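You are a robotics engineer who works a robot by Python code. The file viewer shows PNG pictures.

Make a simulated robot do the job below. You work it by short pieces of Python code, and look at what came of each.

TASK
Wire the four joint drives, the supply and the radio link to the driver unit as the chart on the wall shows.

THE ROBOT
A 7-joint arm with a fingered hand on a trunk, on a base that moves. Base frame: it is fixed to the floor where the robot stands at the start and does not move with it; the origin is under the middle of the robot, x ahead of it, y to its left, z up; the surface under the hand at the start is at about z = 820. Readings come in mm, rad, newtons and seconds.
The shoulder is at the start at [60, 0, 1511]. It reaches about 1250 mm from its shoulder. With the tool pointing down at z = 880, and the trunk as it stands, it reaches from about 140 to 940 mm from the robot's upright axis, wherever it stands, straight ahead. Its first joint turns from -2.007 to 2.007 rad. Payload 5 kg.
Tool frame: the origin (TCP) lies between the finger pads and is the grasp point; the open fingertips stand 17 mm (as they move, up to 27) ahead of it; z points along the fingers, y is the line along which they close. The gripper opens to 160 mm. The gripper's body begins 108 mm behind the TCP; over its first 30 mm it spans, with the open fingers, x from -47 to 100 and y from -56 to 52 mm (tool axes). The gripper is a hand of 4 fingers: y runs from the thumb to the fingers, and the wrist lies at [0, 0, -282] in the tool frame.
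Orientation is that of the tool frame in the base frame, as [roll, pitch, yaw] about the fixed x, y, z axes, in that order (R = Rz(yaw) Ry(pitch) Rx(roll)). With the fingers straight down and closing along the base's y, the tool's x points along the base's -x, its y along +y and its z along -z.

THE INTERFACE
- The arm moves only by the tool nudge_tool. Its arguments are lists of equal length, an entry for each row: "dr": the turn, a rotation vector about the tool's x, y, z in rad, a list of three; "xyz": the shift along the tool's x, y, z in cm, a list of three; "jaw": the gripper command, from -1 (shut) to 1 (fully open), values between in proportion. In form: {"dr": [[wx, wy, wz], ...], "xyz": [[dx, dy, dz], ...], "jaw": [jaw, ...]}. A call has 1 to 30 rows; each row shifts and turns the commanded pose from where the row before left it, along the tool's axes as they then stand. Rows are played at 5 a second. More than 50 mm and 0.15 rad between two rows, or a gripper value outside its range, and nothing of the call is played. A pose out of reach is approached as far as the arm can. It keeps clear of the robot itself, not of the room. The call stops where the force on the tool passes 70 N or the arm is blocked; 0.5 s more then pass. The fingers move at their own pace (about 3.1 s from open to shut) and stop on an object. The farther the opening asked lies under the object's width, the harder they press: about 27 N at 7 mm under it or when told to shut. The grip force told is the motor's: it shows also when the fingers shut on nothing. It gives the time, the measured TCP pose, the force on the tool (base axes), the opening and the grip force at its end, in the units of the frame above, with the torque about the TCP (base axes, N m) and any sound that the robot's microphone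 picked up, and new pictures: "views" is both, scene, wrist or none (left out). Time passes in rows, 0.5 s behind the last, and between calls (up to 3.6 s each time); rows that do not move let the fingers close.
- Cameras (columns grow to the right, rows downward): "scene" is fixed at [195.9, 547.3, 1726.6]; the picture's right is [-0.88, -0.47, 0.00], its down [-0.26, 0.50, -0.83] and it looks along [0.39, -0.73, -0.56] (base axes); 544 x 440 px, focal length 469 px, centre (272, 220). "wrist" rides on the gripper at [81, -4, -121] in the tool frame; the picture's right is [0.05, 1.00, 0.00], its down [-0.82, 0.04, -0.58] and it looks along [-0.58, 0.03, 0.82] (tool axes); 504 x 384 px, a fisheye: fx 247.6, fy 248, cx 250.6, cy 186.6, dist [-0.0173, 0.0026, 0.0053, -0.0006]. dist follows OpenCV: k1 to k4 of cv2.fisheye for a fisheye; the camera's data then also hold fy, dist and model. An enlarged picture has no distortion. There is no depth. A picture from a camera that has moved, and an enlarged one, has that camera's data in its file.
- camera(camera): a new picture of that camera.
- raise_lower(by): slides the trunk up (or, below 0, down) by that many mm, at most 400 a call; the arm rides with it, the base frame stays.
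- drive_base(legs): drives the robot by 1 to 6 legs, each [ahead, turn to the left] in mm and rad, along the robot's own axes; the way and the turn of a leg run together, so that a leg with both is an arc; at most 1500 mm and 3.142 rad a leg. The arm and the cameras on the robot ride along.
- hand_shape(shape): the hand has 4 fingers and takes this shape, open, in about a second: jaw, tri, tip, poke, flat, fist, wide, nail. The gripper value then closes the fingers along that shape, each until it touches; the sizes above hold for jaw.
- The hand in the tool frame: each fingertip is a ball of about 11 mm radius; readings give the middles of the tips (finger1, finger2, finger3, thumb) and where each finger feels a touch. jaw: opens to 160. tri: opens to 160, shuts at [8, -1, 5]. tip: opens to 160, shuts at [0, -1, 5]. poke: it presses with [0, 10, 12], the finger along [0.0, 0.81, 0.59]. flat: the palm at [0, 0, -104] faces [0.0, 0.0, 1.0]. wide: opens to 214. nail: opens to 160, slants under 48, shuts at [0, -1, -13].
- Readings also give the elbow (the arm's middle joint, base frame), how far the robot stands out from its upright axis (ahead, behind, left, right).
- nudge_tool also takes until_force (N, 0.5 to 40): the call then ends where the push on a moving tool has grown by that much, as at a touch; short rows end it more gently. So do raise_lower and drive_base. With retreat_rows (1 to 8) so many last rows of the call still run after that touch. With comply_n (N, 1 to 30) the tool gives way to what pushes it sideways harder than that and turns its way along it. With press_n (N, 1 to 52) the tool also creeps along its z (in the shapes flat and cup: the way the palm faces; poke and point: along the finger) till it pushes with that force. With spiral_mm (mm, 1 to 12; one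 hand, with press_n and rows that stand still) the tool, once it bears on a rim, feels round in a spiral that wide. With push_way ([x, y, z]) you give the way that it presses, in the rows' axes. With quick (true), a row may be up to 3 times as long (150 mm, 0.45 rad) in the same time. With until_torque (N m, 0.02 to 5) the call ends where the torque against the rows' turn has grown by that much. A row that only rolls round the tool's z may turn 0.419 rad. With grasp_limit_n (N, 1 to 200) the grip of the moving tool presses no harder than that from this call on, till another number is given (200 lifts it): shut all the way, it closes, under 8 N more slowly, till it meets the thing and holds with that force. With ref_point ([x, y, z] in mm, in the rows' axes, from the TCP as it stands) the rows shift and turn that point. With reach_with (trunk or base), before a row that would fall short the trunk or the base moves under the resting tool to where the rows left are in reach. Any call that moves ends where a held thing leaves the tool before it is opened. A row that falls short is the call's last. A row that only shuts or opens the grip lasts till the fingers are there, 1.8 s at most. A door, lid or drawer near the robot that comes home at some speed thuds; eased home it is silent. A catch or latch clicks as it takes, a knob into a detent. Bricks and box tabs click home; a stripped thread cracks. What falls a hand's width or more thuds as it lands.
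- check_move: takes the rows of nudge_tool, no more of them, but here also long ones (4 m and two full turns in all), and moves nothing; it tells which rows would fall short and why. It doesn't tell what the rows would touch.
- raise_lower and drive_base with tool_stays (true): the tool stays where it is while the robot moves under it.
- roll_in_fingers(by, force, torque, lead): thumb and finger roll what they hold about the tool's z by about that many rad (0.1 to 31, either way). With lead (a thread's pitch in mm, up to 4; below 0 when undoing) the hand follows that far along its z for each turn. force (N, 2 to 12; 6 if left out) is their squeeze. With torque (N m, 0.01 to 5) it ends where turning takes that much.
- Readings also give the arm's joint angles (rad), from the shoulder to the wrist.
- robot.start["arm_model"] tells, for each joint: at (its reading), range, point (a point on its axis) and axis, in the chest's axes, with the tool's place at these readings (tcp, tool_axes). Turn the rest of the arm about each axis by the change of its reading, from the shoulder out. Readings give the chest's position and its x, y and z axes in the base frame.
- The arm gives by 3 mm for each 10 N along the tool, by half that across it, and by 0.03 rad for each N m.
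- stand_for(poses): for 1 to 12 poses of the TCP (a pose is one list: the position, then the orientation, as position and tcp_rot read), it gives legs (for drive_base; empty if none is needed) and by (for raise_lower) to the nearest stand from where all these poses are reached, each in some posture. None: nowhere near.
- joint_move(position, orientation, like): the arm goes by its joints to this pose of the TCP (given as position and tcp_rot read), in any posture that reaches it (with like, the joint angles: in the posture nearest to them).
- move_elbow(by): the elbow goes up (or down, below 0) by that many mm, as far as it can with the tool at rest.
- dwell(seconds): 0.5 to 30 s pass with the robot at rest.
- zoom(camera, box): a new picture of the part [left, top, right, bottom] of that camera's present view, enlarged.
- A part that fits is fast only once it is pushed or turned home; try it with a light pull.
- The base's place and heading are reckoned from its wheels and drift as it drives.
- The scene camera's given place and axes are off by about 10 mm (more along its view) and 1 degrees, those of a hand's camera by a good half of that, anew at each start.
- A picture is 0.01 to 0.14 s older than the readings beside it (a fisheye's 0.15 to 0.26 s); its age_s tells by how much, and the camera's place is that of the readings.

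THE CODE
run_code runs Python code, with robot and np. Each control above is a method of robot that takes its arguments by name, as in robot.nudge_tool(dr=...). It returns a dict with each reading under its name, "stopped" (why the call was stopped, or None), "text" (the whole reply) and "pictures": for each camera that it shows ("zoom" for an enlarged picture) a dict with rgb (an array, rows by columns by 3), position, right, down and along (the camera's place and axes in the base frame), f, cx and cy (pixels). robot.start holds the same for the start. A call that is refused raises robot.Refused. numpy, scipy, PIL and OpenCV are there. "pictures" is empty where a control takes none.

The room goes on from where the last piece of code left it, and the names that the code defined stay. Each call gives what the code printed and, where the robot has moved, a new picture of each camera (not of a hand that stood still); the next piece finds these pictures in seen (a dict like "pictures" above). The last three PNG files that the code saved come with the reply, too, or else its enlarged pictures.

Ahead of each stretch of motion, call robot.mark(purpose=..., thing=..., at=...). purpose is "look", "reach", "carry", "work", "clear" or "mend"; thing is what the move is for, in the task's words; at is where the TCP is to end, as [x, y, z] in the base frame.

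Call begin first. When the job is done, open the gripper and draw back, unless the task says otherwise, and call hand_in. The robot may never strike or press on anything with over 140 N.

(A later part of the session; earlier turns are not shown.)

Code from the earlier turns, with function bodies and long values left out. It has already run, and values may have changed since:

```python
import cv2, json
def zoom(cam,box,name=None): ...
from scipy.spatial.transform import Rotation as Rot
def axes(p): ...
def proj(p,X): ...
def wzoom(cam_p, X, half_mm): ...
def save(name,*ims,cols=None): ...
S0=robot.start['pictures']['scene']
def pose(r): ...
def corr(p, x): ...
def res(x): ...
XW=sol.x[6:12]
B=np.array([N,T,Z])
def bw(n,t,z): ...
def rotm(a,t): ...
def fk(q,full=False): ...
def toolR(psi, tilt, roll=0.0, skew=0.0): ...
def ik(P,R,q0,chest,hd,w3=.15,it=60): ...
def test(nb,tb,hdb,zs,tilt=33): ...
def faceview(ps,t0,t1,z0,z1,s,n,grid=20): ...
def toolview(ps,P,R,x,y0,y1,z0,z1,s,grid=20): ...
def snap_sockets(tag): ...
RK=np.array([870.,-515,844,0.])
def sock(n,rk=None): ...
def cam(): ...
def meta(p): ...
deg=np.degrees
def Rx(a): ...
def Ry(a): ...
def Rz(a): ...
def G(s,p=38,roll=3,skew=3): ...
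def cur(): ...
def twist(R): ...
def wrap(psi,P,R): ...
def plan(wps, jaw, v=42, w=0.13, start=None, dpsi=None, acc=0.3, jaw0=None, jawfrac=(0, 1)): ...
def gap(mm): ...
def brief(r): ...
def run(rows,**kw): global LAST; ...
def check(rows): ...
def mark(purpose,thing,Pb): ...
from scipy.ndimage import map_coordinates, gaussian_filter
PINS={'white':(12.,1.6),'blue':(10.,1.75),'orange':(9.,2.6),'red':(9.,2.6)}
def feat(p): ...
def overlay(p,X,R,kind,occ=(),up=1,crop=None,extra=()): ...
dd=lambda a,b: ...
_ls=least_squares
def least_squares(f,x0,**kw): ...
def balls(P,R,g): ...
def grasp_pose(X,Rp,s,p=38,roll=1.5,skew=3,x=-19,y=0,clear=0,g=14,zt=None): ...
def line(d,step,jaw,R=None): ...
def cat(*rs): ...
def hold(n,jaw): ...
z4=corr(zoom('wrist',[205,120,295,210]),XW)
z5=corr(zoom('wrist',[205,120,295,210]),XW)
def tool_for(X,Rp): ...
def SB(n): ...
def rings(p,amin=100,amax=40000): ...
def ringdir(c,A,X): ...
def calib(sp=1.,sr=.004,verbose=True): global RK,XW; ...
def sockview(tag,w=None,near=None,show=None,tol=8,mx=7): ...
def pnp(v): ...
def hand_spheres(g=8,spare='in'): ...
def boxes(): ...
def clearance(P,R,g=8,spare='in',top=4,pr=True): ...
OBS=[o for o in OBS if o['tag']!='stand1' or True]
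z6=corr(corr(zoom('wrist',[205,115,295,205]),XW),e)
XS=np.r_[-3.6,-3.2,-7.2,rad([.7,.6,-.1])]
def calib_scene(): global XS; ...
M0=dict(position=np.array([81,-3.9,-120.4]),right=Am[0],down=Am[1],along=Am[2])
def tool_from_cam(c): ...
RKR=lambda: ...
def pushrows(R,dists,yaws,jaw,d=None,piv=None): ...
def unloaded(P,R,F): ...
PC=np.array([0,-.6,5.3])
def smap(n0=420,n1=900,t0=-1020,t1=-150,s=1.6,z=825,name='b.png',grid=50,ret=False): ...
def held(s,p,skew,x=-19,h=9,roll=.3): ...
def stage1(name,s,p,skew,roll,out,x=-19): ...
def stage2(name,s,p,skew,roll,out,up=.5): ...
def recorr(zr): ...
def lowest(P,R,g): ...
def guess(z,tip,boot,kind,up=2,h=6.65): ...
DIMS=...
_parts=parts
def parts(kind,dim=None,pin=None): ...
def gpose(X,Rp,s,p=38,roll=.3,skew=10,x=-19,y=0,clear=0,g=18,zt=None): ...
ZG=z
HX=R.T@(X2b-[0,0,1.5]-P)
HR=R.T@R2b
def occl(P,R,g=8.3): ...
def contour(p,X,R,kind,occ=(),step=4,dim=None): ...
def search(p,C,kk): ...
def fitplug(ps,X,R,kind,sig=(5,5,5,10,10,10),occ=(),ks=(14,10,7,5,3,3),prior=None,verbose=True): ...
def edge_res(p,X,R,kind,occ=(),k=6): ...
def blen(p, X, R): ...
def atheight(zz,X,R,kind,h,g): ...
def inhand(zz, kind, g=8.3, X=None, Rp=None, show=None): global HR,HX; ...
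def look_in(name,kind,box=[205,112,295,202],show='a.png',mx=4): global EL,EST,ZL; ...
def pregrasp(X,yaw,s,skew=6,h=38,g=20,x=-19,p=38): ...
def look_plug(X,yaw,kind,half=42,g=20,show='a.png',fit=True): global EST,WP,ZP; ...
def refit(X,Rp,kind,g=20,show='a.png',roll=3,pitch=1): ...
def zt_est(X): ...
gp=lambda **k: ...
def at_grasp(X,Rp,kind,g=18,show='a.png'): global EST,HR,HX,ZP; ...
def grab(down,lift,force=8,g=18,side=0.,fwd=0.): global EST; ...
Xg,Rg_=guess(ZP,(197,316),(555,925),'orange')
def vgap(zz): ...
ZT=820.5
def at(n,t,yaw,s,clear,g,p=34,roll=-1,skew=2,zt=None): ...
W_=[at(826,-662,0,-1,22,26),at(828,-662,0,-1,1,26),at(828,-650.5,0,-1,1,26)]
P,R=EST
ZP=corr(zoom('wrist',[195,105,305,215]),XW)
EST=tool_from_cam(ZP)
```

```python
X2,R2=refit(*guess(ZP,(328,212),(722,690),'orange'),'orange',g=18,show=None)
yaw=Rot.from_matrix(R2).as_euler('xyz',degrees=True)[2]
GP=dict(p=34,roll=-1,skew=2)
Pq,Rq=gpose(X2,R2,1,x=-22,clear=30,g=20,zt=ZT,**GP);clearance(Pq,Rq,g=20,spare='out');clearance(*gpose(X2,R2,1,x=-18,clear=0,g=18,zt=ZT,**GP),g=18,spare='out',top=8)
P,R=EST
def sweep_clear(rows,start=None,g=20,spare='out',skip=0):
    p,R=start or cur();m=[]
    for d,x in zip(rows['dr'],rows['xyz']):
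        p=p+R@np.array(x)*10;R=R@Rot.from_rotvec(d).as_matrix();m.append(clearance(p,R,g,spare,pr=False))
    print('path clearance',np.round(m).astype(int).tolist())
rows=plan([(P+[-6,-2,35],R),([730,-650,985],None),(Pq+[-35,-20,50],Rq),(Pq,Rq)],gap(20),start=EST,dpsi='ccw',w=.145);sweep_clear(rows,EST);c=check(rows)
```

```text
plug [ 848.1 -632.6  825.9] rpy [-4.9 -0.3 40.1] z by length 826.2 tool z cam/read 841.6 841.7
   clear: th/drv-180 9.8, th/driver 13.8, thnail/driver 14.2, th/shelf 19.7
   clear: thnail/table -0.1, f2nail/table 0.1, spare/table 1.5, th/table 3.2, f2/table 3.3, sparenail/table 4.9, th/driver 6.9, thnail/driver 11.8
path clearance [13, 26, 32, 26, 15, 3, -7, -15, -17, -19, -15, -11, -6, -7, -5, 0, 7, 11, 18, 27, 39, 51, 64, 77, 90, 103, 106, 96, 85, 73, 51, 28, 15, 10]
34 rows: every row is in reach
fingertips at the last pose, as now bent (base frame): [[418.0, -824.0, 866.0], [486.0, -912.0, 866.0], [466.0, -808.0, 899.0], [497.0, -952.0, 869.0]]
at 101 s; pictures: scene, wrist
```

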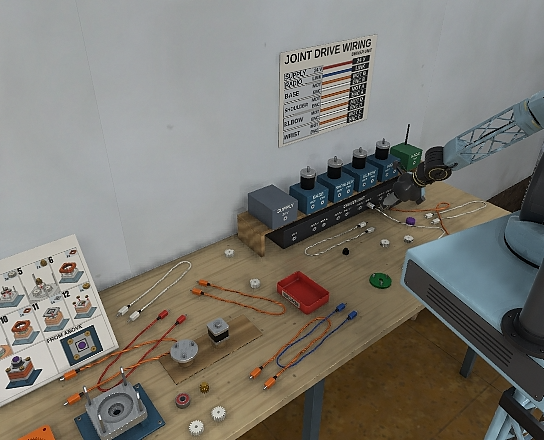

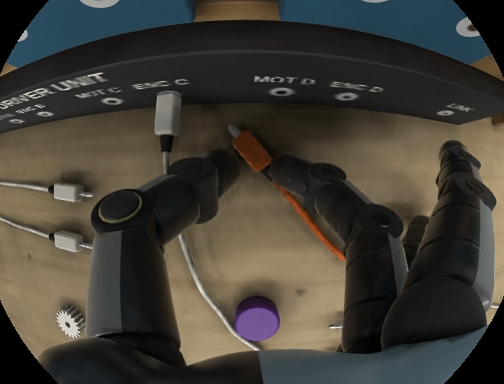

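```python
def sweep_clear(rows,start=None,g=20,spare='out'):
    p,R=start or cur();m=[]
    for d,x in zip(rows['dr'],rows['xyz']):
        p=p+R@np.array(x)*10;R=R@Rot.from_rotvec(d).as_matrix();m.append(clearance(p,R,g,spare,pr=False))
    print('path clearance',np.round(m).astype(int).tolist());return np.array(m)
def go(rows,start=None,g=20,spare='out',need=3,**kw):
    m=sweep_clear(rows,start,g,spare);c=check(rows)
    if m[2:-2].min(initial=99)<need or 'every row is in reach' not in c['text']: print('NOT RUN');return None
    return run(rows,**kw)
rows=plan([(P+[-6,-2,30],R),([760,-648,915],R),([700,-665,955],None),([740,-690,930],Rz(-25)@Rq),(Pq+[-20,-15,25],Rq),(Pq,Rq)],gap(20),start=EST,dpsi='ccw',w=.145)
r=go(rows,EST,need=8)
if r: X2,R2=look_plug(X2,yaw,'orange',half=35)
```

```text
path clearance [13, 26, 55, 79, 85, 76, 66, 55, 44, 36, 31, 27, 26, 27, 31, 34, 32, 32, 36, 39, 46, 54, 64, 75, 88, 100, 100, 97, 93, 86, 79, 64, 31, 16, 10]
35 rows: every row is in reach
fingertips at the last pose, as now bent (base frame): [[418.0, -824.0, 866.0], [486.0, -912.0, 866.0], [466.0, -808.0, 898.0], [497.0, -952.0, 869.0]]
t 105.5 P [ 700.7 -662.7  955.7] psi -73.1 F [ 0.1 -0.  -0.6] gap 19.5 0.0 q [ 0.36  0.93 -0.16  1.71  0.12  0.45 -1.04] ch 1348.7 stopped: None
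   > joints allow a turn about the tool's z of: [4.887, -2.967]
t 109.3 P [ 828.1 -648.4  871.4] psi 42.5 F [-0.9  0.7  0.1] gap 19.5 0.0 q [ 1.17  1.59  1.08  1.33 -0.85  0.74 -2.76] ch 1346.7 stopped: None
   > joints allow a turn about the tool's z of: [6.283, -0.349]
plug [ 849.1 -632.6  823.5] rpy [ 2.8 -0.5 40.7] z by length 832.4 tool z cam/read 870.5 871.4
at 109 s; pictures: scene, wrist, a.png
```

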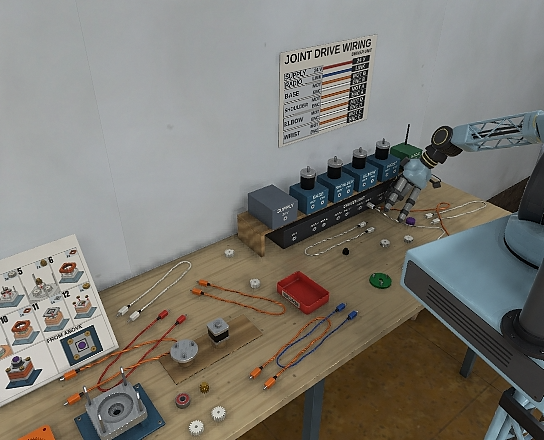

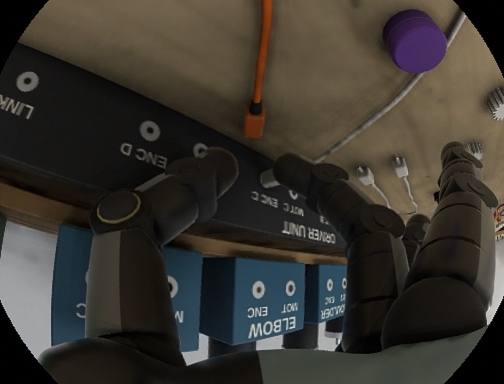

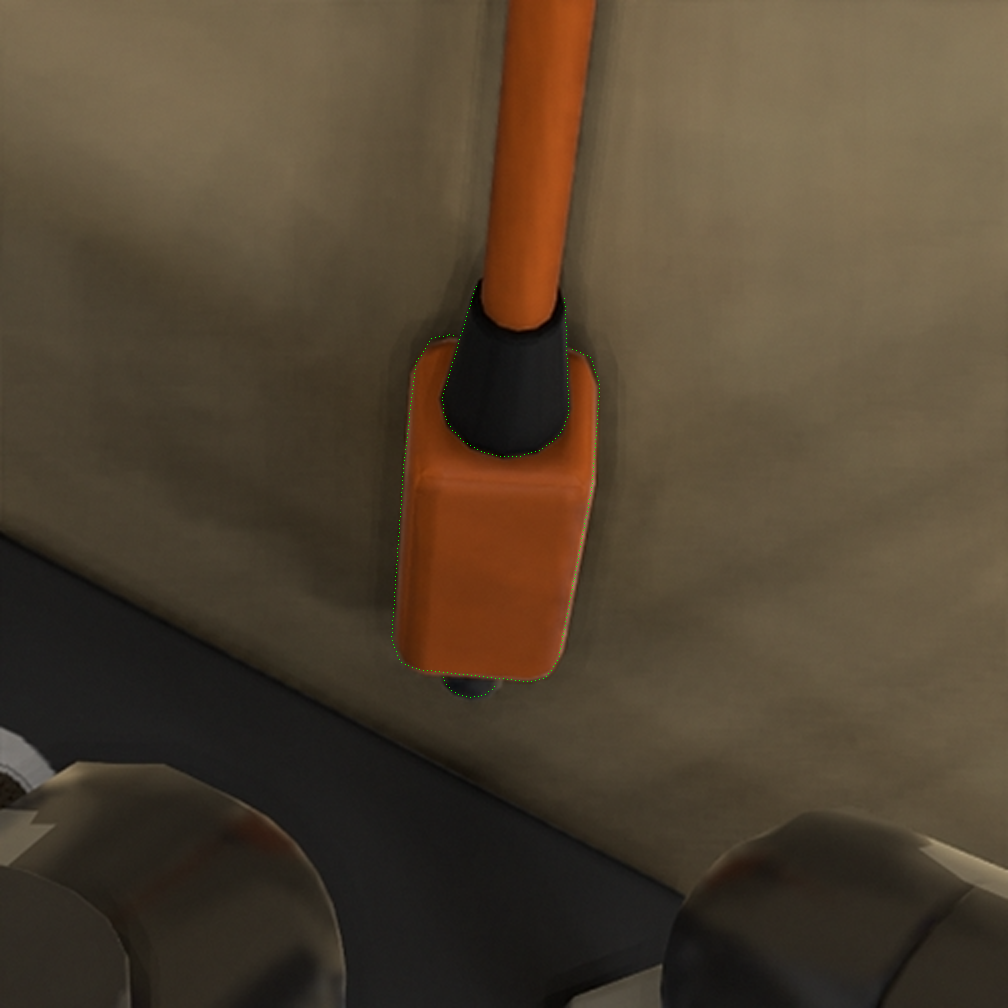

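```python
XWold=XW.copy()
v=sockview('std1');calib(verbose=False);calib_scene();e=pnp(v)
zr=wzoom(corr(corr(cam(),XW),e),B.T@(X2-13*R2[:,0]),35);ZP=corr(corr(zr,XW),e);EST=tool_from_cam(ZP)
X2,R2=fitplug([ZP],X2+[0,0,2],R2,'orange',sig=(5,5,5,3,1,5),occ=occl(*EST,20));print(EST[0],cur()[0],'table',RK[2]-24.3)
print(corr(M0,XWold)['position'],corr(M0,XW)['position'])
```

```text
cost 102.4 n=95 XW [-2.13  3.56  4.13] [ 0.   -0.21  0.26] RK [ 873.58 -515.11  843.57] -0.23
scene 20 1.7656537341844158 [-4.4 -2.  -5.6] [ 0.7  0.6 -0. ]
pnp ['lDE', 'uEE', 'uEM', 'uSE', 'uSM'] cost 0.7 shift [ 0.2  0.1 -0. ] turn [0.07 0.07 0.13]
plug [ 854.  -627.7  819.2] rpy [ 0.5 -1.7 40.8] rms 0.23 sd [0.46 0.45 0.45 0.79 0.33 0.24]
[ 828.3 -649.4  870.3] [ 828.1 -648.4  871.4] table 819.2682326194843
[  76.5   -5.9 -121.2] [  75.6   -5.8 -119.1]
at 109 s; pictures: 283_zoom.png, 284_zoom.png, 286_zoom.png
```

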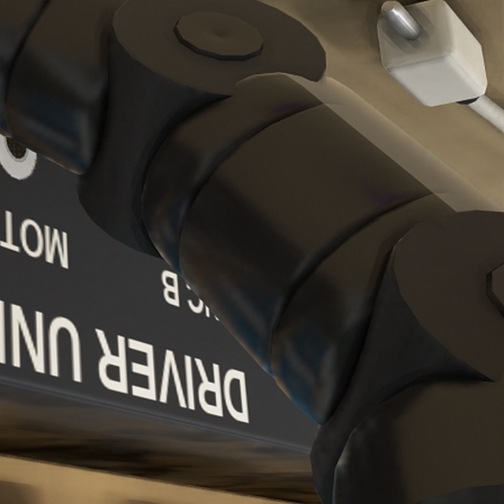

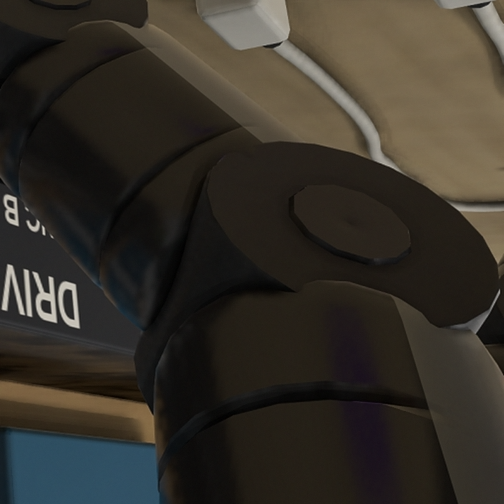

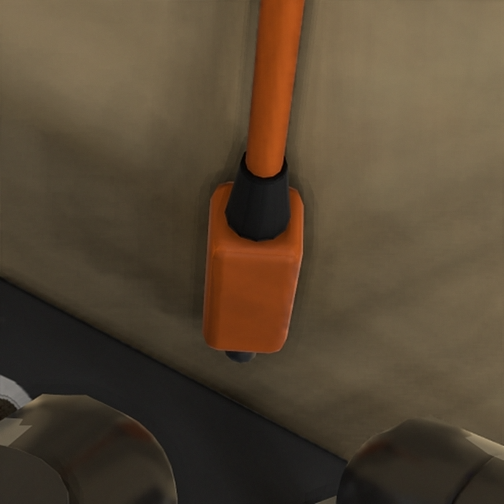

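```python
def calib(sp=1.,sr=.004,verbose=False):
    global XW,RK
    def res(x):
        xw=x[:6];rk=x[6:10];r=list(xw[:3]/4)+list(xw[3:]/.007)+[(rk[2]-844.4)/.3]
        for i,v in enumerate(OBS):
            e=x[10+6*i:16+6*i];r+=list(e[:3]/sp)+list(e[3:]/sr)
            c=corr(corr(v['cam'],xw),e);A=axes(c)
            for n,o in v['obs'].items(): r+=list((ringdir(c,A,sock(n,rk))-o)/.0004)
        return np.array(r)
    s=_ls(res,np.r_[XW,RK,np.zeros(6*len(OBS))],x_scale='jac',loss='soft_l1',f_scale=2)
    XW=s.x[:6].copy();RK=s.x[6:10].copy();f=lambda a:np.array2string(np.array(a),precision=2)
    print('cost %.1f n=%d'%(s.cost,sum(len(v['obs']) for v in OBS)),'XW',f(s.x[:3]),f(deg(s.x[3:6])),'RK',f(s.x[6:9]),f(deg(s.x[9])),'cam in tool',corr(M0,XW)['position'])
calib();calib_scene();e=pnp(v);ZP=corr(corr(zr,XW),e);EST=tool_from_cam(ZP)
ZG2=corr(corr(ZG,-XWold),XW);PG,RG=tool_from_cam(ZG2);ztG=(PG+RG@np.array([-8,-24,19.2]))[2]+.2
def parts(kind,dim=None,pin=None):
    d=DIMS[kind];v=_parts(kind,d);v[0]=v[0].copy();v[0][:,2]+=np.sign(v[0][:,2])*(d.get('H',d['W'])-d['W'])/2
    pl,pr=PINS[kind];a=np.linspace(0,2*np.pi,20,endpoint=False);ring=lambda x,r:np.c_[np.full(20,x),r*np.cos(a),r*np.sin(a)]
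    h=min(pr*1.15,2.7);v[1]=np.r_[ring(0,pr),ring(pl-h,pr),ring(pl-h*.5,pr*.87),ring(pl-h*.15,pr*.55),ring(pl,pr*.25)];return v
for W__,H__,L__ in((13,13,25.6),(12.6,12.6,25.4),(12.6,12,25.4)):
    DIMS['orange']=dict(L=L__,W=W__,H=H__,c=2.1,bl=10.,br0=4.4,br1=3.1);PINS['orange']=(9.5,2.7);print(W__,H__,L__)
    Xa_,Ra_=fitplug([ZP],np.array([848,-633,RK[2]-24.3+H__/2]),Rz(40.5),'orange',sig=(5,5,.05,.5,.3,5),occ=occl(*EST,20),ks=(24,14,10,7,5,3,3));edge_res(ZP,Xa_,Ra_,'orange')
    Xb_,Rb_=fitplug([ZG2],np.array([544.7,-688,ztG+H__/2]),Rz(129),'orange',sig=(5,5,.05,.5,.3,5),occ=occl(PG,RG,17.4));edge_res(ZG2,Xb_,Rb_,'orange',occl(PG,RG,17.4));print('blen',blen(ZG2,Xb_,Rb_))
    save('abc'[[13,12.6,12].index(H__)]+'.png',overlay(ZP,Xa_,Ra_,'orange',up=2,crop=300),overlay(ZG2,Xb_,Rb_,'orange',up=2,crop=420))
```

```text
cost 102.7 n=95 XW [-1.98  3.8   3.4 ] [ 0.   -0.21  0.26] RK [ 873.32 -515.14  844.34] -0.23 cam in tool [  75.8   -5.6 -119.8]
scene 20 1.8047596426397077 [-4.2 -2.6 -6.2] [ 0.7  0.6 -0. ]
pnp ['lDE', 'uEE', 'uEM', 'uSE', 'uSM'] cost 0.9 shift [0.5 0.4 0.2] turn [0.06 0.07 0.12]
13 13 25.6
plug [ 846.2 -634.5  826.5] rpy [ 0.5  0.1 41.4] rms 0.27 sd [0.1  0.09 0.05 0.43 0.21 0.19]
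body{'L': -0.6, 'R': -0.28} pin{} boot{'L': -0.12, 'R': -0.16}
plug [ 544.9 -688.4  826.1] rpy [ -0.4  -0.  129.3] rms 0.22 sd [0.05 0.06 0.05 0.39 0.29 0.18]
body{'F': -0.03, 'B': -0.06, 'L': -0.06, 'R': -0.07, 'c': -0.13} pin{'F': 0.03, 'L': -0.33, 'R': -0.15, 'c': -0.06} boot{'B': 0.06, 'L': 0.04, 'R': 0.09}
blen 25.78750723095439
12.6 12.6 25.4
plug [ 846.6 -634.5  826.4] rpy [ 0.4 -0.1 41. ] rms 0.25 sd [0.09 0.08 0.05 0.42 0.21 0.19]
body{'L': -0.24, 'R': -0.12} pin{} boot{'L': -0.08, 'R': -0.16}
plug [ 545.2 -688.1  825.9] rpy [ -0.6   0.  128.6] rms 0.24 sd [0.05 0.06 0.05 0.4  0.29 0.18]
body{'F': 0.0, 'B': -0.18, 'L': -0.09, 'R': -0.09, 'c': -0.06} pin{'F': 0.09, 'L': -0.63, 'R': -0.57, 'c': -0.1} boot{'B': 0.36, 'L': 0.15, 'R': 0.06}
blen 25.881735867232905
12.6 12 25.4
plug [ 847.  -634.   826.1] rpy [ 0.4 -0.3 40.9] rms 0.24 sd [0.09 0.09 0.05 0.43 0.22 0.18]
body{'L': -0.16, 'R': -0.12} pin{} boot{'L': -0.08, 'R': -0.1}
plug [ 545.1 -688.   825.6] rpy [ -0.5  -0.  128.7] rms 0.24 sd [0.05 0.06 0.05 0.4  0.29 0.17]
body{'F': 0.03, 'B': -0.22, 'L': -0.06, 'R': -0.06, 'c': -0.06} pin{'F': 0.09, 'L': -0.63, 'R': -0.54, 'c': -0.1} boot{'F': -0.54, 'B': 0.45, 'L': 0.21, 'R': 0.04}
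blen 25.940157581809864
at 109 s; pictures: a.png, b.png, c.png
```

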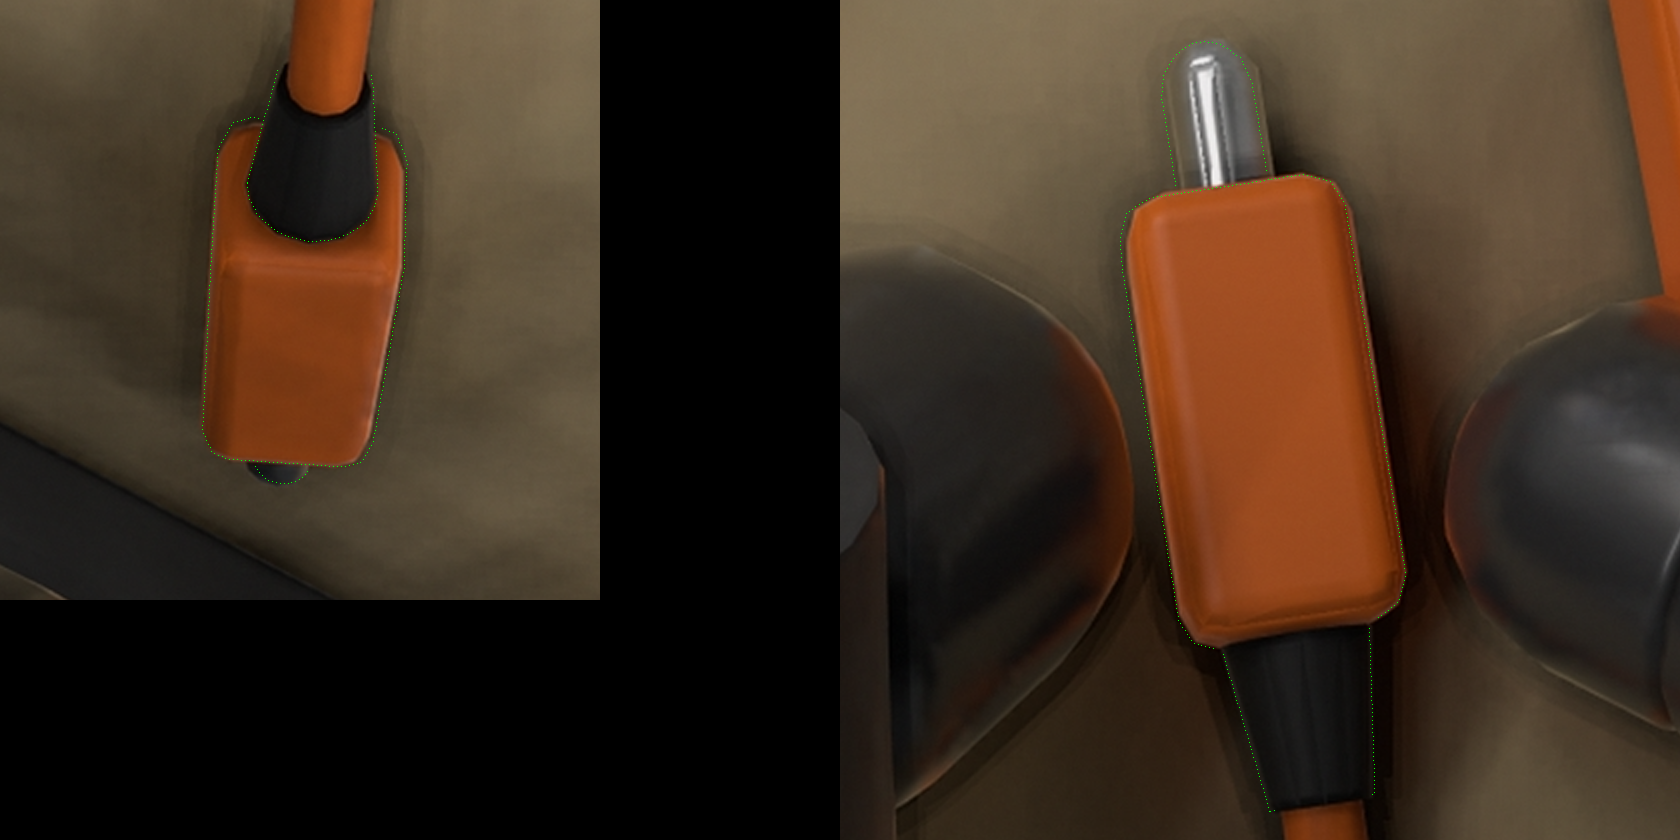

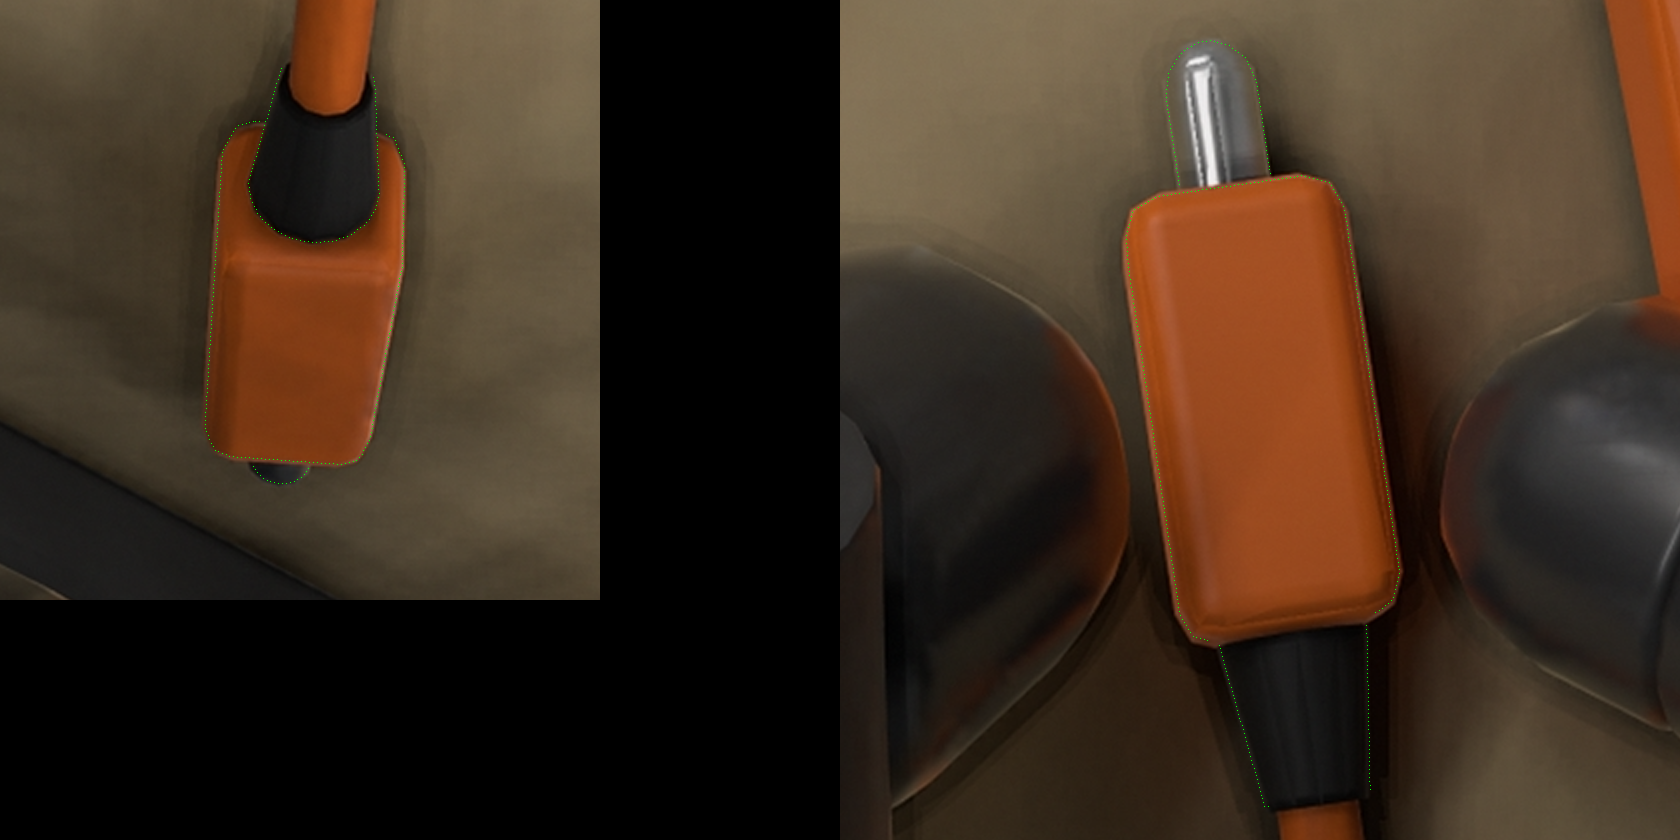

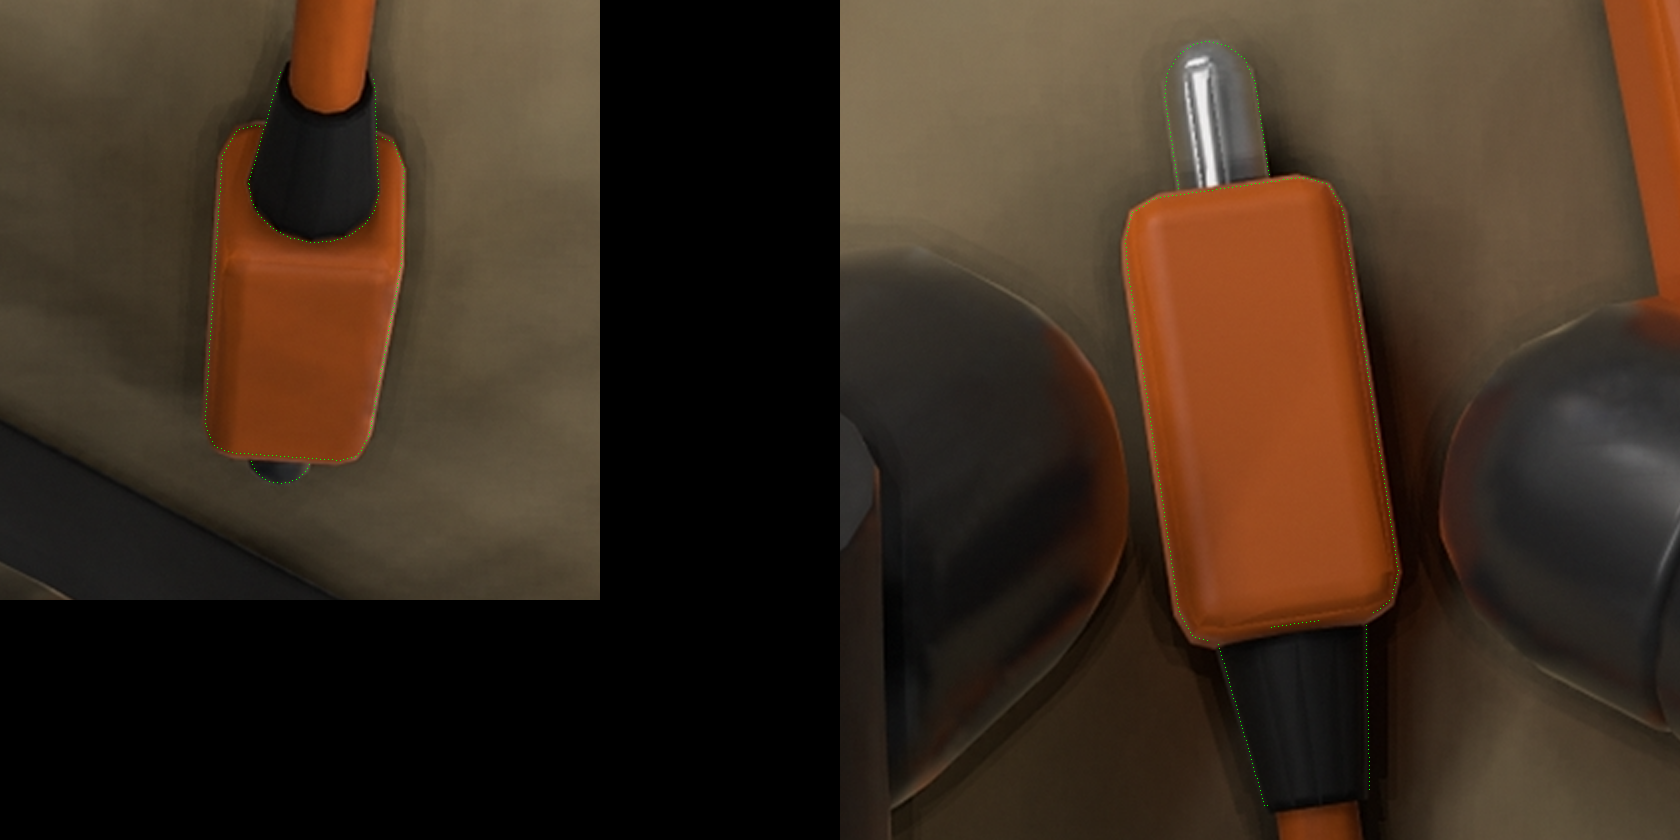

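```python
DIMS['orange']=DIMS['red']=dict(L=25.6,W=12.8,c=2.1,bl=10.,br0=4.35,br1=3.1);DIMS['white']=dict(L=25.6,W=13.,c=2.1,bl=10.,br0=4.15,br1=2.9);DIMS['blue']=dict(DIMS['white'],W=12.8,br0=4.25,br1=3.)
DIM=dict(DIMS['white']);PINS['orange']=PINS['red']=(9.5,2.7);PINS['white']=(13.9,1.7);ZT=820.1;LREF=25.85
X2,R2=fitplug([ZP],np.array([847,-634,ZT+6.5]),Rz(40.5),'orange',sig=(5,5,.3,.5,.3,5),occ=occl(*EST,20))
def hmech(**k):
    P,R=gpose(np.zeros(3),np.eye(3),1,zt=0,**k);return (P+R@PC)[2]
print(hmech(p=38,roll=.3,skew=3),hmech(**GP))
H0=9.9+hmech(**GP)-hmech(p=38,roll=.3,skew=3);print(H0)
Pg,Rg=gpose(X2,R2,1,x=-18,clear=-1.2,g=18,zt=ZT,**GP)
r=run(cat(plan([(Pg+[0,0,6],Rg),(Pg,Rg)],gap(18),start=EST,v=9),hold(2,gap(18))));print(r['fingertips'])
def inhand(zz,kind,g=8.3,X=None,Rp=None,show=None,ks=(14,10,7,5,3)):
    global HX,HR
    P,R=tool_from_cam(zz);X=P+R@HX if X is None else X;Rp=R@HR if Rp is None else Rp;top=(R.T@Rp[:,0])[0]>0
    for it in range(2):
        Xn,Rn=fitplug([zz],X,Rp,kind,sig=(3,3,3,.5,.4,4) if top else (1.5,1.5,1.5,2,1.5,4),occ=occl(P,R,g),verbose=False,ks=ks if it==0 else(4,3))
        d=B@zz['position']-Xn;d/=np.linalg.norm(d);h=(P+R@PC-Xn)@Rn[:,2]
        if top: Xn=Xn+d*(h-H0)/(d@Rn[:,2])
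        X,Rp=Xn,Rn
    c=X-13*Rp[:,0];rise=np.linalg.norm(B@zz['position']-c)*(blen(zz,X,Rp)/LREF-1) if top else H0-h
    HX=R.T@(X-P);HR=R.T@Rp
    print('in hand',HX,'axis',HR[:,0]*100,'pinch',HR.T@(PC-HX),'rise %.2f'%rise)
    if show: save(show,overlay(zz,X,Rp,kind,occl(P,R,g),up=2))
    return X,Rp,P,R
ZP=corr(zoom('wrist',[205,115,295,205]),XW);EST=tool_from_cam(ZP);P,R=EST
Xe=P+R@Rg.T@(X2-Pg+[0,0,-.8]);Re=R@Rg.T@R2
X2,R2,P,R=inhand(ZP,'orange',18,Xe,Re,show='a.png',ks=(24,14,10,7,5,3))
```

```text
plug [ 846.7 -634.3  826.2] rpy [-0.1  0.  41. ] rms 0.24 sd [0.27 0.26 0.25 0.44 0.21 0.22]
16.4 16.0
9.5
t 111.0 P [ 831.2 -648.1  840.1] psi 43.1 F [-0.8 -0.5  0. ] gap 18.1 0.1 q [ 1.15  1.64  1.07  1.29 -0.86  0.72 -2.79] ch 1346.7 stopped: None
   > mean force: [-0.33, -0.3, 0.18]
   > joints allow a turn about the tool's z of: [6.283, -0.349]
[[30.7, 123.8, -14.9], [-0.4, 20.2, 6.1], [-30.1, 122.6, -13.1], [-0.3, -21.8, 3.3]]
in hand [-11.6   0.2  25.7] axis [-83.5  -2.9  54.9] pinch [-20.9  -0.9  10.7] rise -1.17
at 111 s; pictures: scene, wrist, a.png
```

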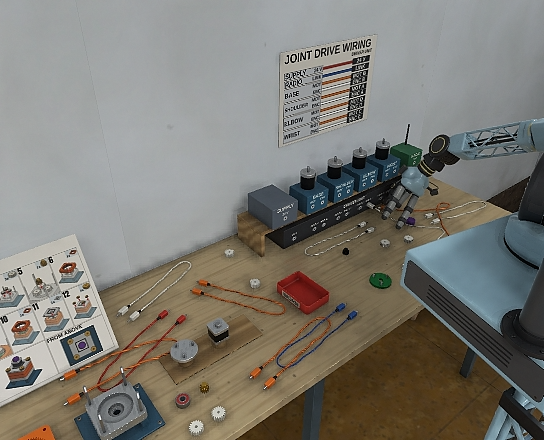

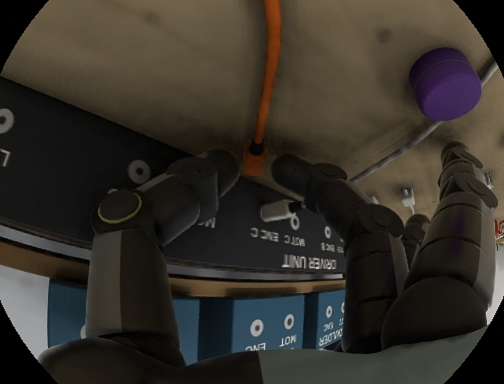

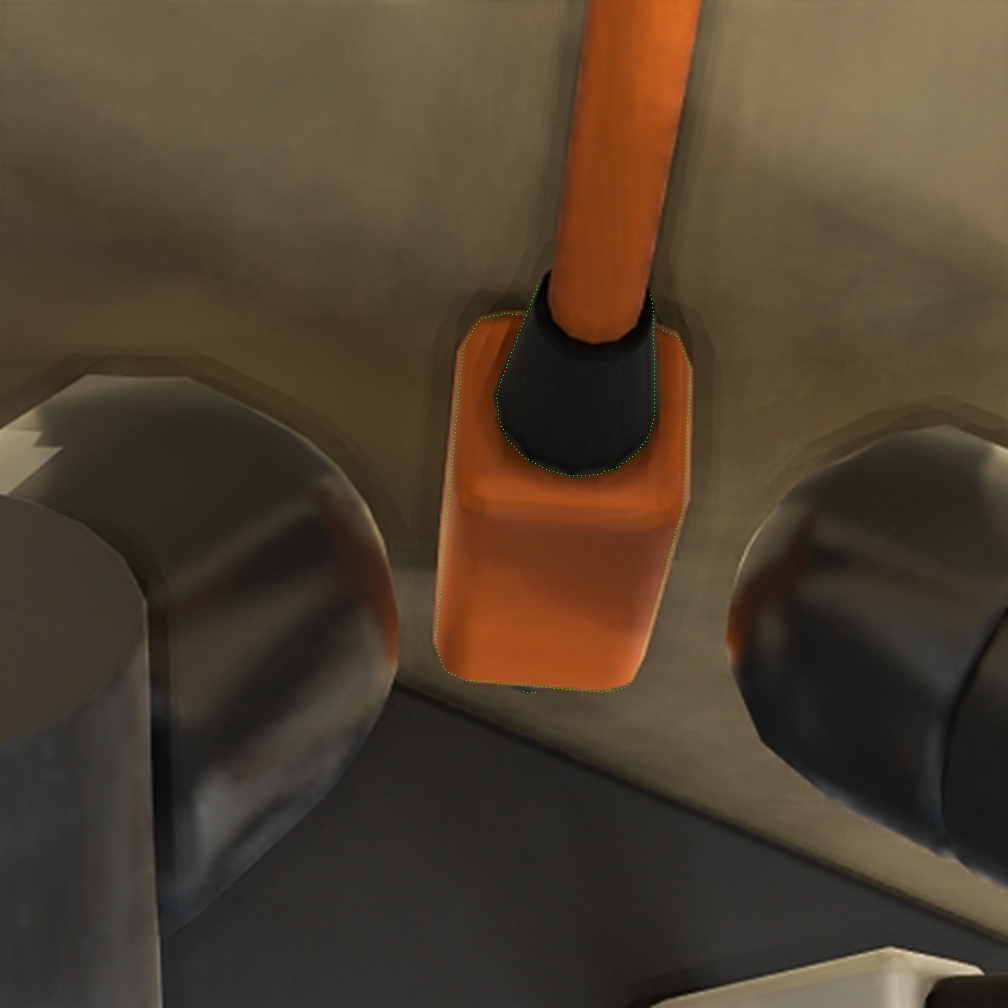

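```python
r=run(cat(line(R2[:,0]*1.5+[0,0,-.5],2,gap(18),R),line([0,0,-4],.6,gap(18),R)),until_force=6)
r=run(hold(5,gap(9)),grasp_limit_n=15);print(r['fingertips'])
ZP=corr(zoom('wrist',[205,115,295,205]),XW);HX=HX+R.T@(-R2[:,0]*1.5+[0,0,1.5]);X2,R2,P,R=inhand(ZP,'orange',9,show='a.png');EST=(P,R)
```

```text
t 113.2 P [ 831.6 -646.4  840. ] psi 43.1 F [-0.4 -1.   2.4] gap 16.6 0.0 q [ 1.15  1.64  1.07  1.28 -0.86  0.72 -2.79] ch 1346.7 stopped: stopped in row 8: the force on the tool changed by as much as was asked; the commanded pose now lies on the row's line, as far along as the tool got
   > touch: [-, -, -, [8.6, -24.2, 19.3]]
   > joints allow a turn about the tool's z of: [6.283, -0.349]
   > stopped in row 8: the force on the tool changed by as much as was asked; the commanded pose now lies on the row's line, as far along as the tool got
t 115.1 P [ 829.8 -645.9  840.4] psi 42.9 F [-1.4  0.9  5. ] gap 10.7 12.0 q [ 1.15  1.64  1.07  1.28 -0.85  0.74 -2.79] ch 1346.7 stopped: None
   > mean force: [-0.61, 0.57, 2.57]
   > touch: [[35.0, 113.3, -0.5], [1.9, 6.6, 6.2], -, [2.1, -7.4, 7.0]]
   > joints allow a turn about the tool's z of: [6.283, -0.349]
[[30.5, 113.2, -6.6], [-0.2, 14.0, 4.5], [-29.7, 96.0, 4.2], [0.5, -16.7, 2.7]]
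in hand [-11.9   0.4  24.4] axis [-83.3  -3.3  55.3] pinch [-20.4  -1.    9.4] rise 0.13
at 115 s; pictures: scene, wrist, a.png
```

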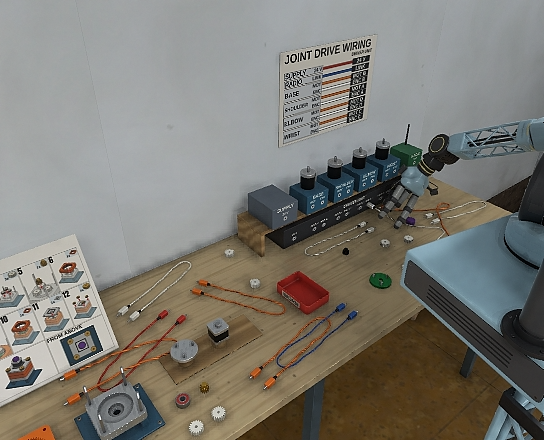

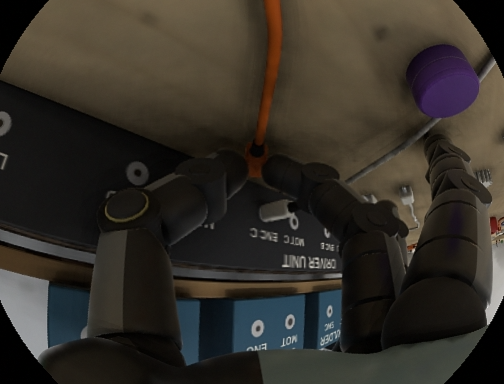

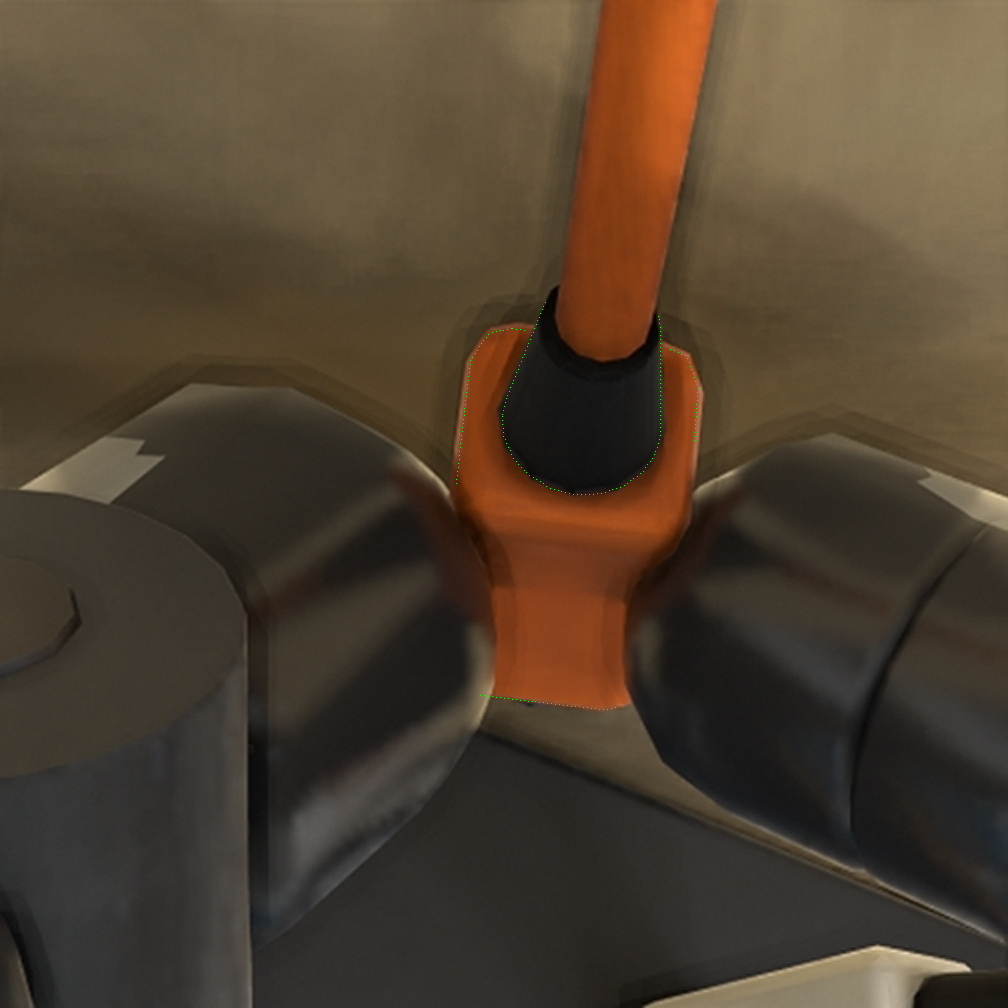

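```python
for out in(5.5,4):
    for roll in(18,20,22,24): print(out,roll,end='');clearance(*tool_for(SB('lDM')+[-out,0,0],RKR()@Rx(roll)),top=3)
Pt,Rt=tool_for(SB('lDM')+[-9.5-9,0,0],RKR()@Rx(21))
mark('carry','orange motor cable, first plug to MOT D',Pt)
rows=plan([(P+[-2,0,16],R),(Pt+[-4,3,6],None),(Pt,Rt)],gap(9),start=EST,v=10,w=.1)
r=go(rows,EST,g=9,spare='in',need=-3)
def look_in(name,kind,box=[205,112,295,202],show='a.png',mx=4):
    global EST,ZL,EL
    v=sockview(name,near=name,mx=mx);EL=pnp(v);ZL=corr(corr(zoom('wrist',box),XW),EL)
    X,Rp,P,R=inhand(ZL,kind);EST=(P,R)
    print('tip-socket',np.array2string(X+PINS[kind][0]*Rp[:,0]-SB(name),precision=2),'rpy',Rot.from_matrix(Rp).as_euler('xyz',degrees=True))
    if show: save(show,overlay(ZL,X,Rp,kind,occl(P,R),up=2,extra=[SB(name)]))
    return X,Rp
if r and not r['stopped']: Xh,Rh=look_in('lDM','orange')
```

```text
5.5 18   clear: spare/driver -6.5, sparenail/driver -3.2, spare/drv-60 4.9
5.5 20   clear: spare/driver -5.1, sparenail/driver -0.0, spare/drv-60 3.2
5.5 22   clear: spare/driver -2.9, spare/drv-60 1.6, sparenail/driver 2.9
5.5 24   clear: spare/driver -0.4, spare/drv-60 0.2, sparenail/driver 3.0
4 18   clear: spare/driver -7.9, sparenail/driver -3.2, spare/drv-60 3.5
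4 20   clear: spare/driver -6.1, sparenail/driver -0.0, spare/drv-60 2.1
4 22   clear: spare/driver -3.6, spare/drv-60 0.3, sparenail/driver 1.4
4 24   clear: spare/driver -1.0, spare/drv-60 -0.9, sparenail/driver 1.6
path clearance [-10, -5, 4, 11, 17, 21, 20, 19, 17, 15, 9, 6]
12 rows: every row is in reach
fingertips at the last pose, as now bent (base frame): [[499.0, -831.0, 877.0], [492.0, -933.0, 856.0], [542.0, -874.0, 896.0], [480.0, -960.0, 849.0]]
t 117.8 P [ 831.1 -661.4  854.9] psi -2.9 F [0.2 0.4 0.1] gap 10.9 8.7 q [ 1.16  1.51  0.9   1.44 -0.68  0.39 -2.12] ch 1347.8 stopped: None
   > touch: [-, [1.2, 5.5, 6.4], -, [3.0, -6.9, 6.7]]
   > joints allow a turn about the tool's z of: [6.283, -1.222]
pnp ['lCM', 'uWE', 'uWM'] cost 1.6 shift [-1.5 -0.5 -0.5] turn [0.19 0.14 0.05]
in hand [-12.4   0.2  23.9] axis [-83.6  -0.   54.9] pinch [-20.6  -0.2   8.7] rise 0.75
tip-socket [-10.03   0.09  -1.23] rpy [20.2 -1.2  2. ]
at 118 s; pictures: scene, wrist, a.png
```

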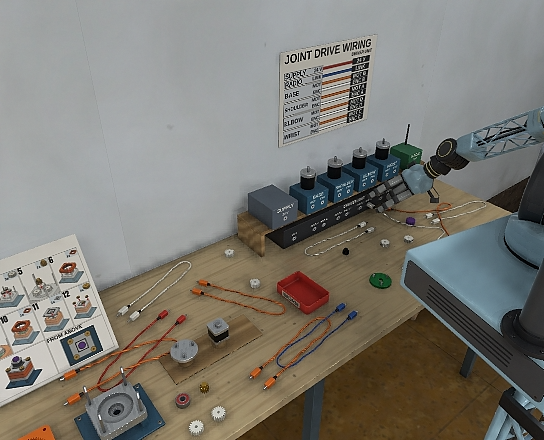

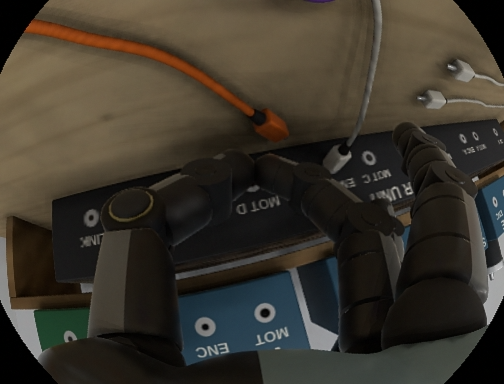

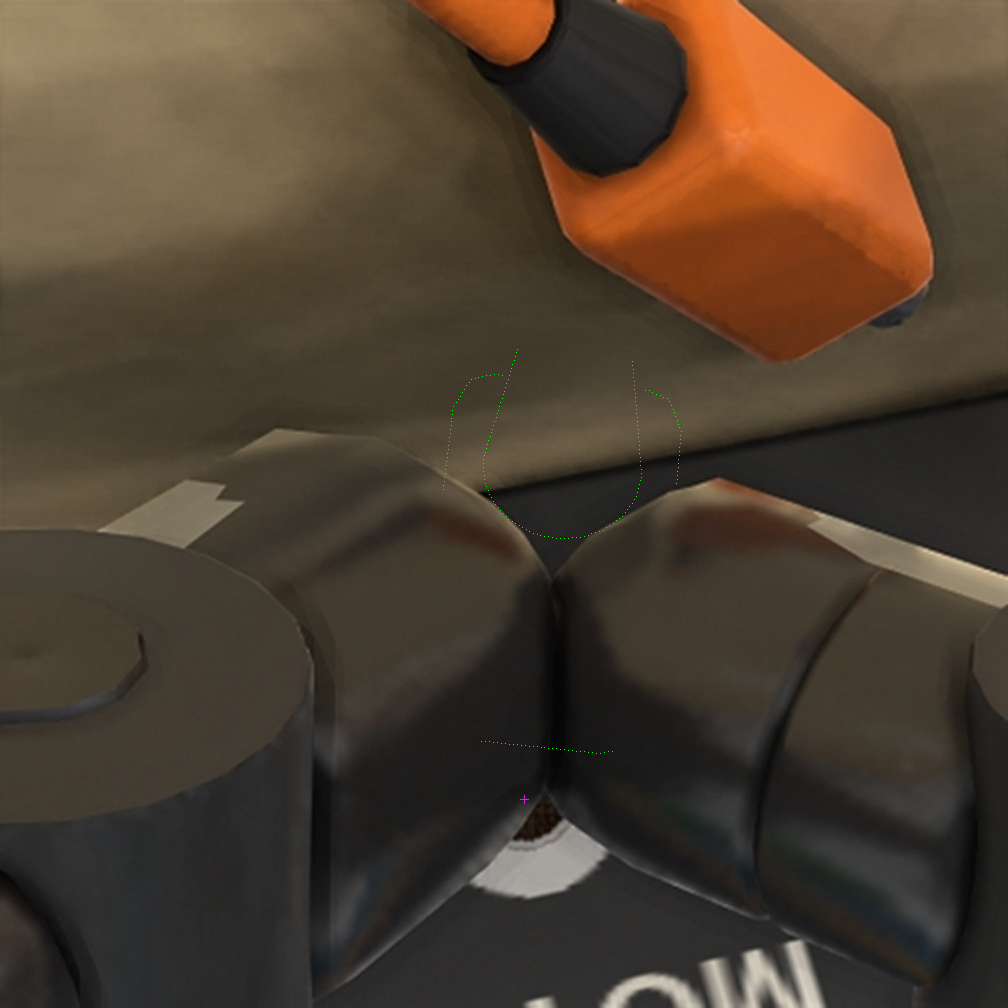

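```python
P,R=EST
Rn=Rz(40)@G(1,25,0,0);Pn=np.array([745,-690,925.])
mark('mend','orange motor cable plug that slipped',Pn)
rows=plan([(P+[-25,0,25],R),(Pn,Rn)],gap(40),start=EST,v=30,jaw0=gap(10));r=go(rows,EST,g=20,need=0)
clearance(Pn,Rn,g=160,spare='both')
r=robot.hand_shape(shape='nail');LAST=r;brief(r);print(r['fingertips'])
r=run(hold(2,gap(20)));print(r['fingertips'])
P,R=cur();sz=corr(wzoom(corr(S0,XS),B.T@(P+[0,0,20]),90),XS)
zz=[corr(zoom('wrist',b),XW) for b in ([60,120,260,330],[260,120,460,330])];Pc,Rc=tool_from_cam(zz[0])
im=toolview(zz,B.T@Pc,B.T@Rc,11.5,-100,100,-110,30,5,grid=10);save('a.png',cv2.convertScaleAbs(im,alpha=1.6));save('b.png',cv2.resize(sz['rgb'],None,fx=2,fy=2))
```

```text
path clearance [15, 27, 44, 56, 63, 70, 75, 80, 83, 84]
10 rows: every row is in reach
fingertips at the last pose, as now bent (base frame): [[343.0, -844.0, 912.0], [395.0, -925.0, 922.0], [396.0, -829.0, 937.0], [400.0, -947.0, 924.0]]
t 120.8 P [ 744.6 -690.5  924.8] psi 39.7 F [-0.6  0.7  0.1] gap 39.0 0.1 q [ 1.25  1.4   1.    1.5  -0.87  0.75 -2.62] ch 1350.9 stopped: None
   > joints allow a turn about the tool's z of: [6.283, -0.524]
   clear: th/radio 55.8, th/drv-180 56.3, thnail/drv-180 56.3, thnail/driver 58.0
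t 121.7 P [ 744.7 -690.6  924.6] psi 39.7 F [-0.8  0.1  1.1] gap 160.2 0.1 q [ 1.25  1.4   1.    1.49 -0.87  0.75 -2.62] ch 1350.8 stopped: None
[[30.1, 125.2, -15.0], [0.3, 90.0, 7.4], [-30.1, 124.3, -15.1], [0.0, -88.9, 6.2]]
t 125.3 P [ 744.7 -690.6  924.6] psi 39.5 F [1.  0.8 0.4] gap 21.2 0.0 q [ 1.25  1.4   1.    1.49 -0.87  0.75 -2.62] ch 1350.8 stopped: None
   > mean force: [0.04, -0.01, 0.06]
   > joints allow a turn about the tool's z of: [6.283, -0.524]
[[30.1, 125.2, -15.0], [0.0, 20.8, -12.4], [-29.9, 123.9, -14.0], [0.3, -23.0, -14.3]]
at 125 s; pictures: scene, wrist, a.png, b.png
```

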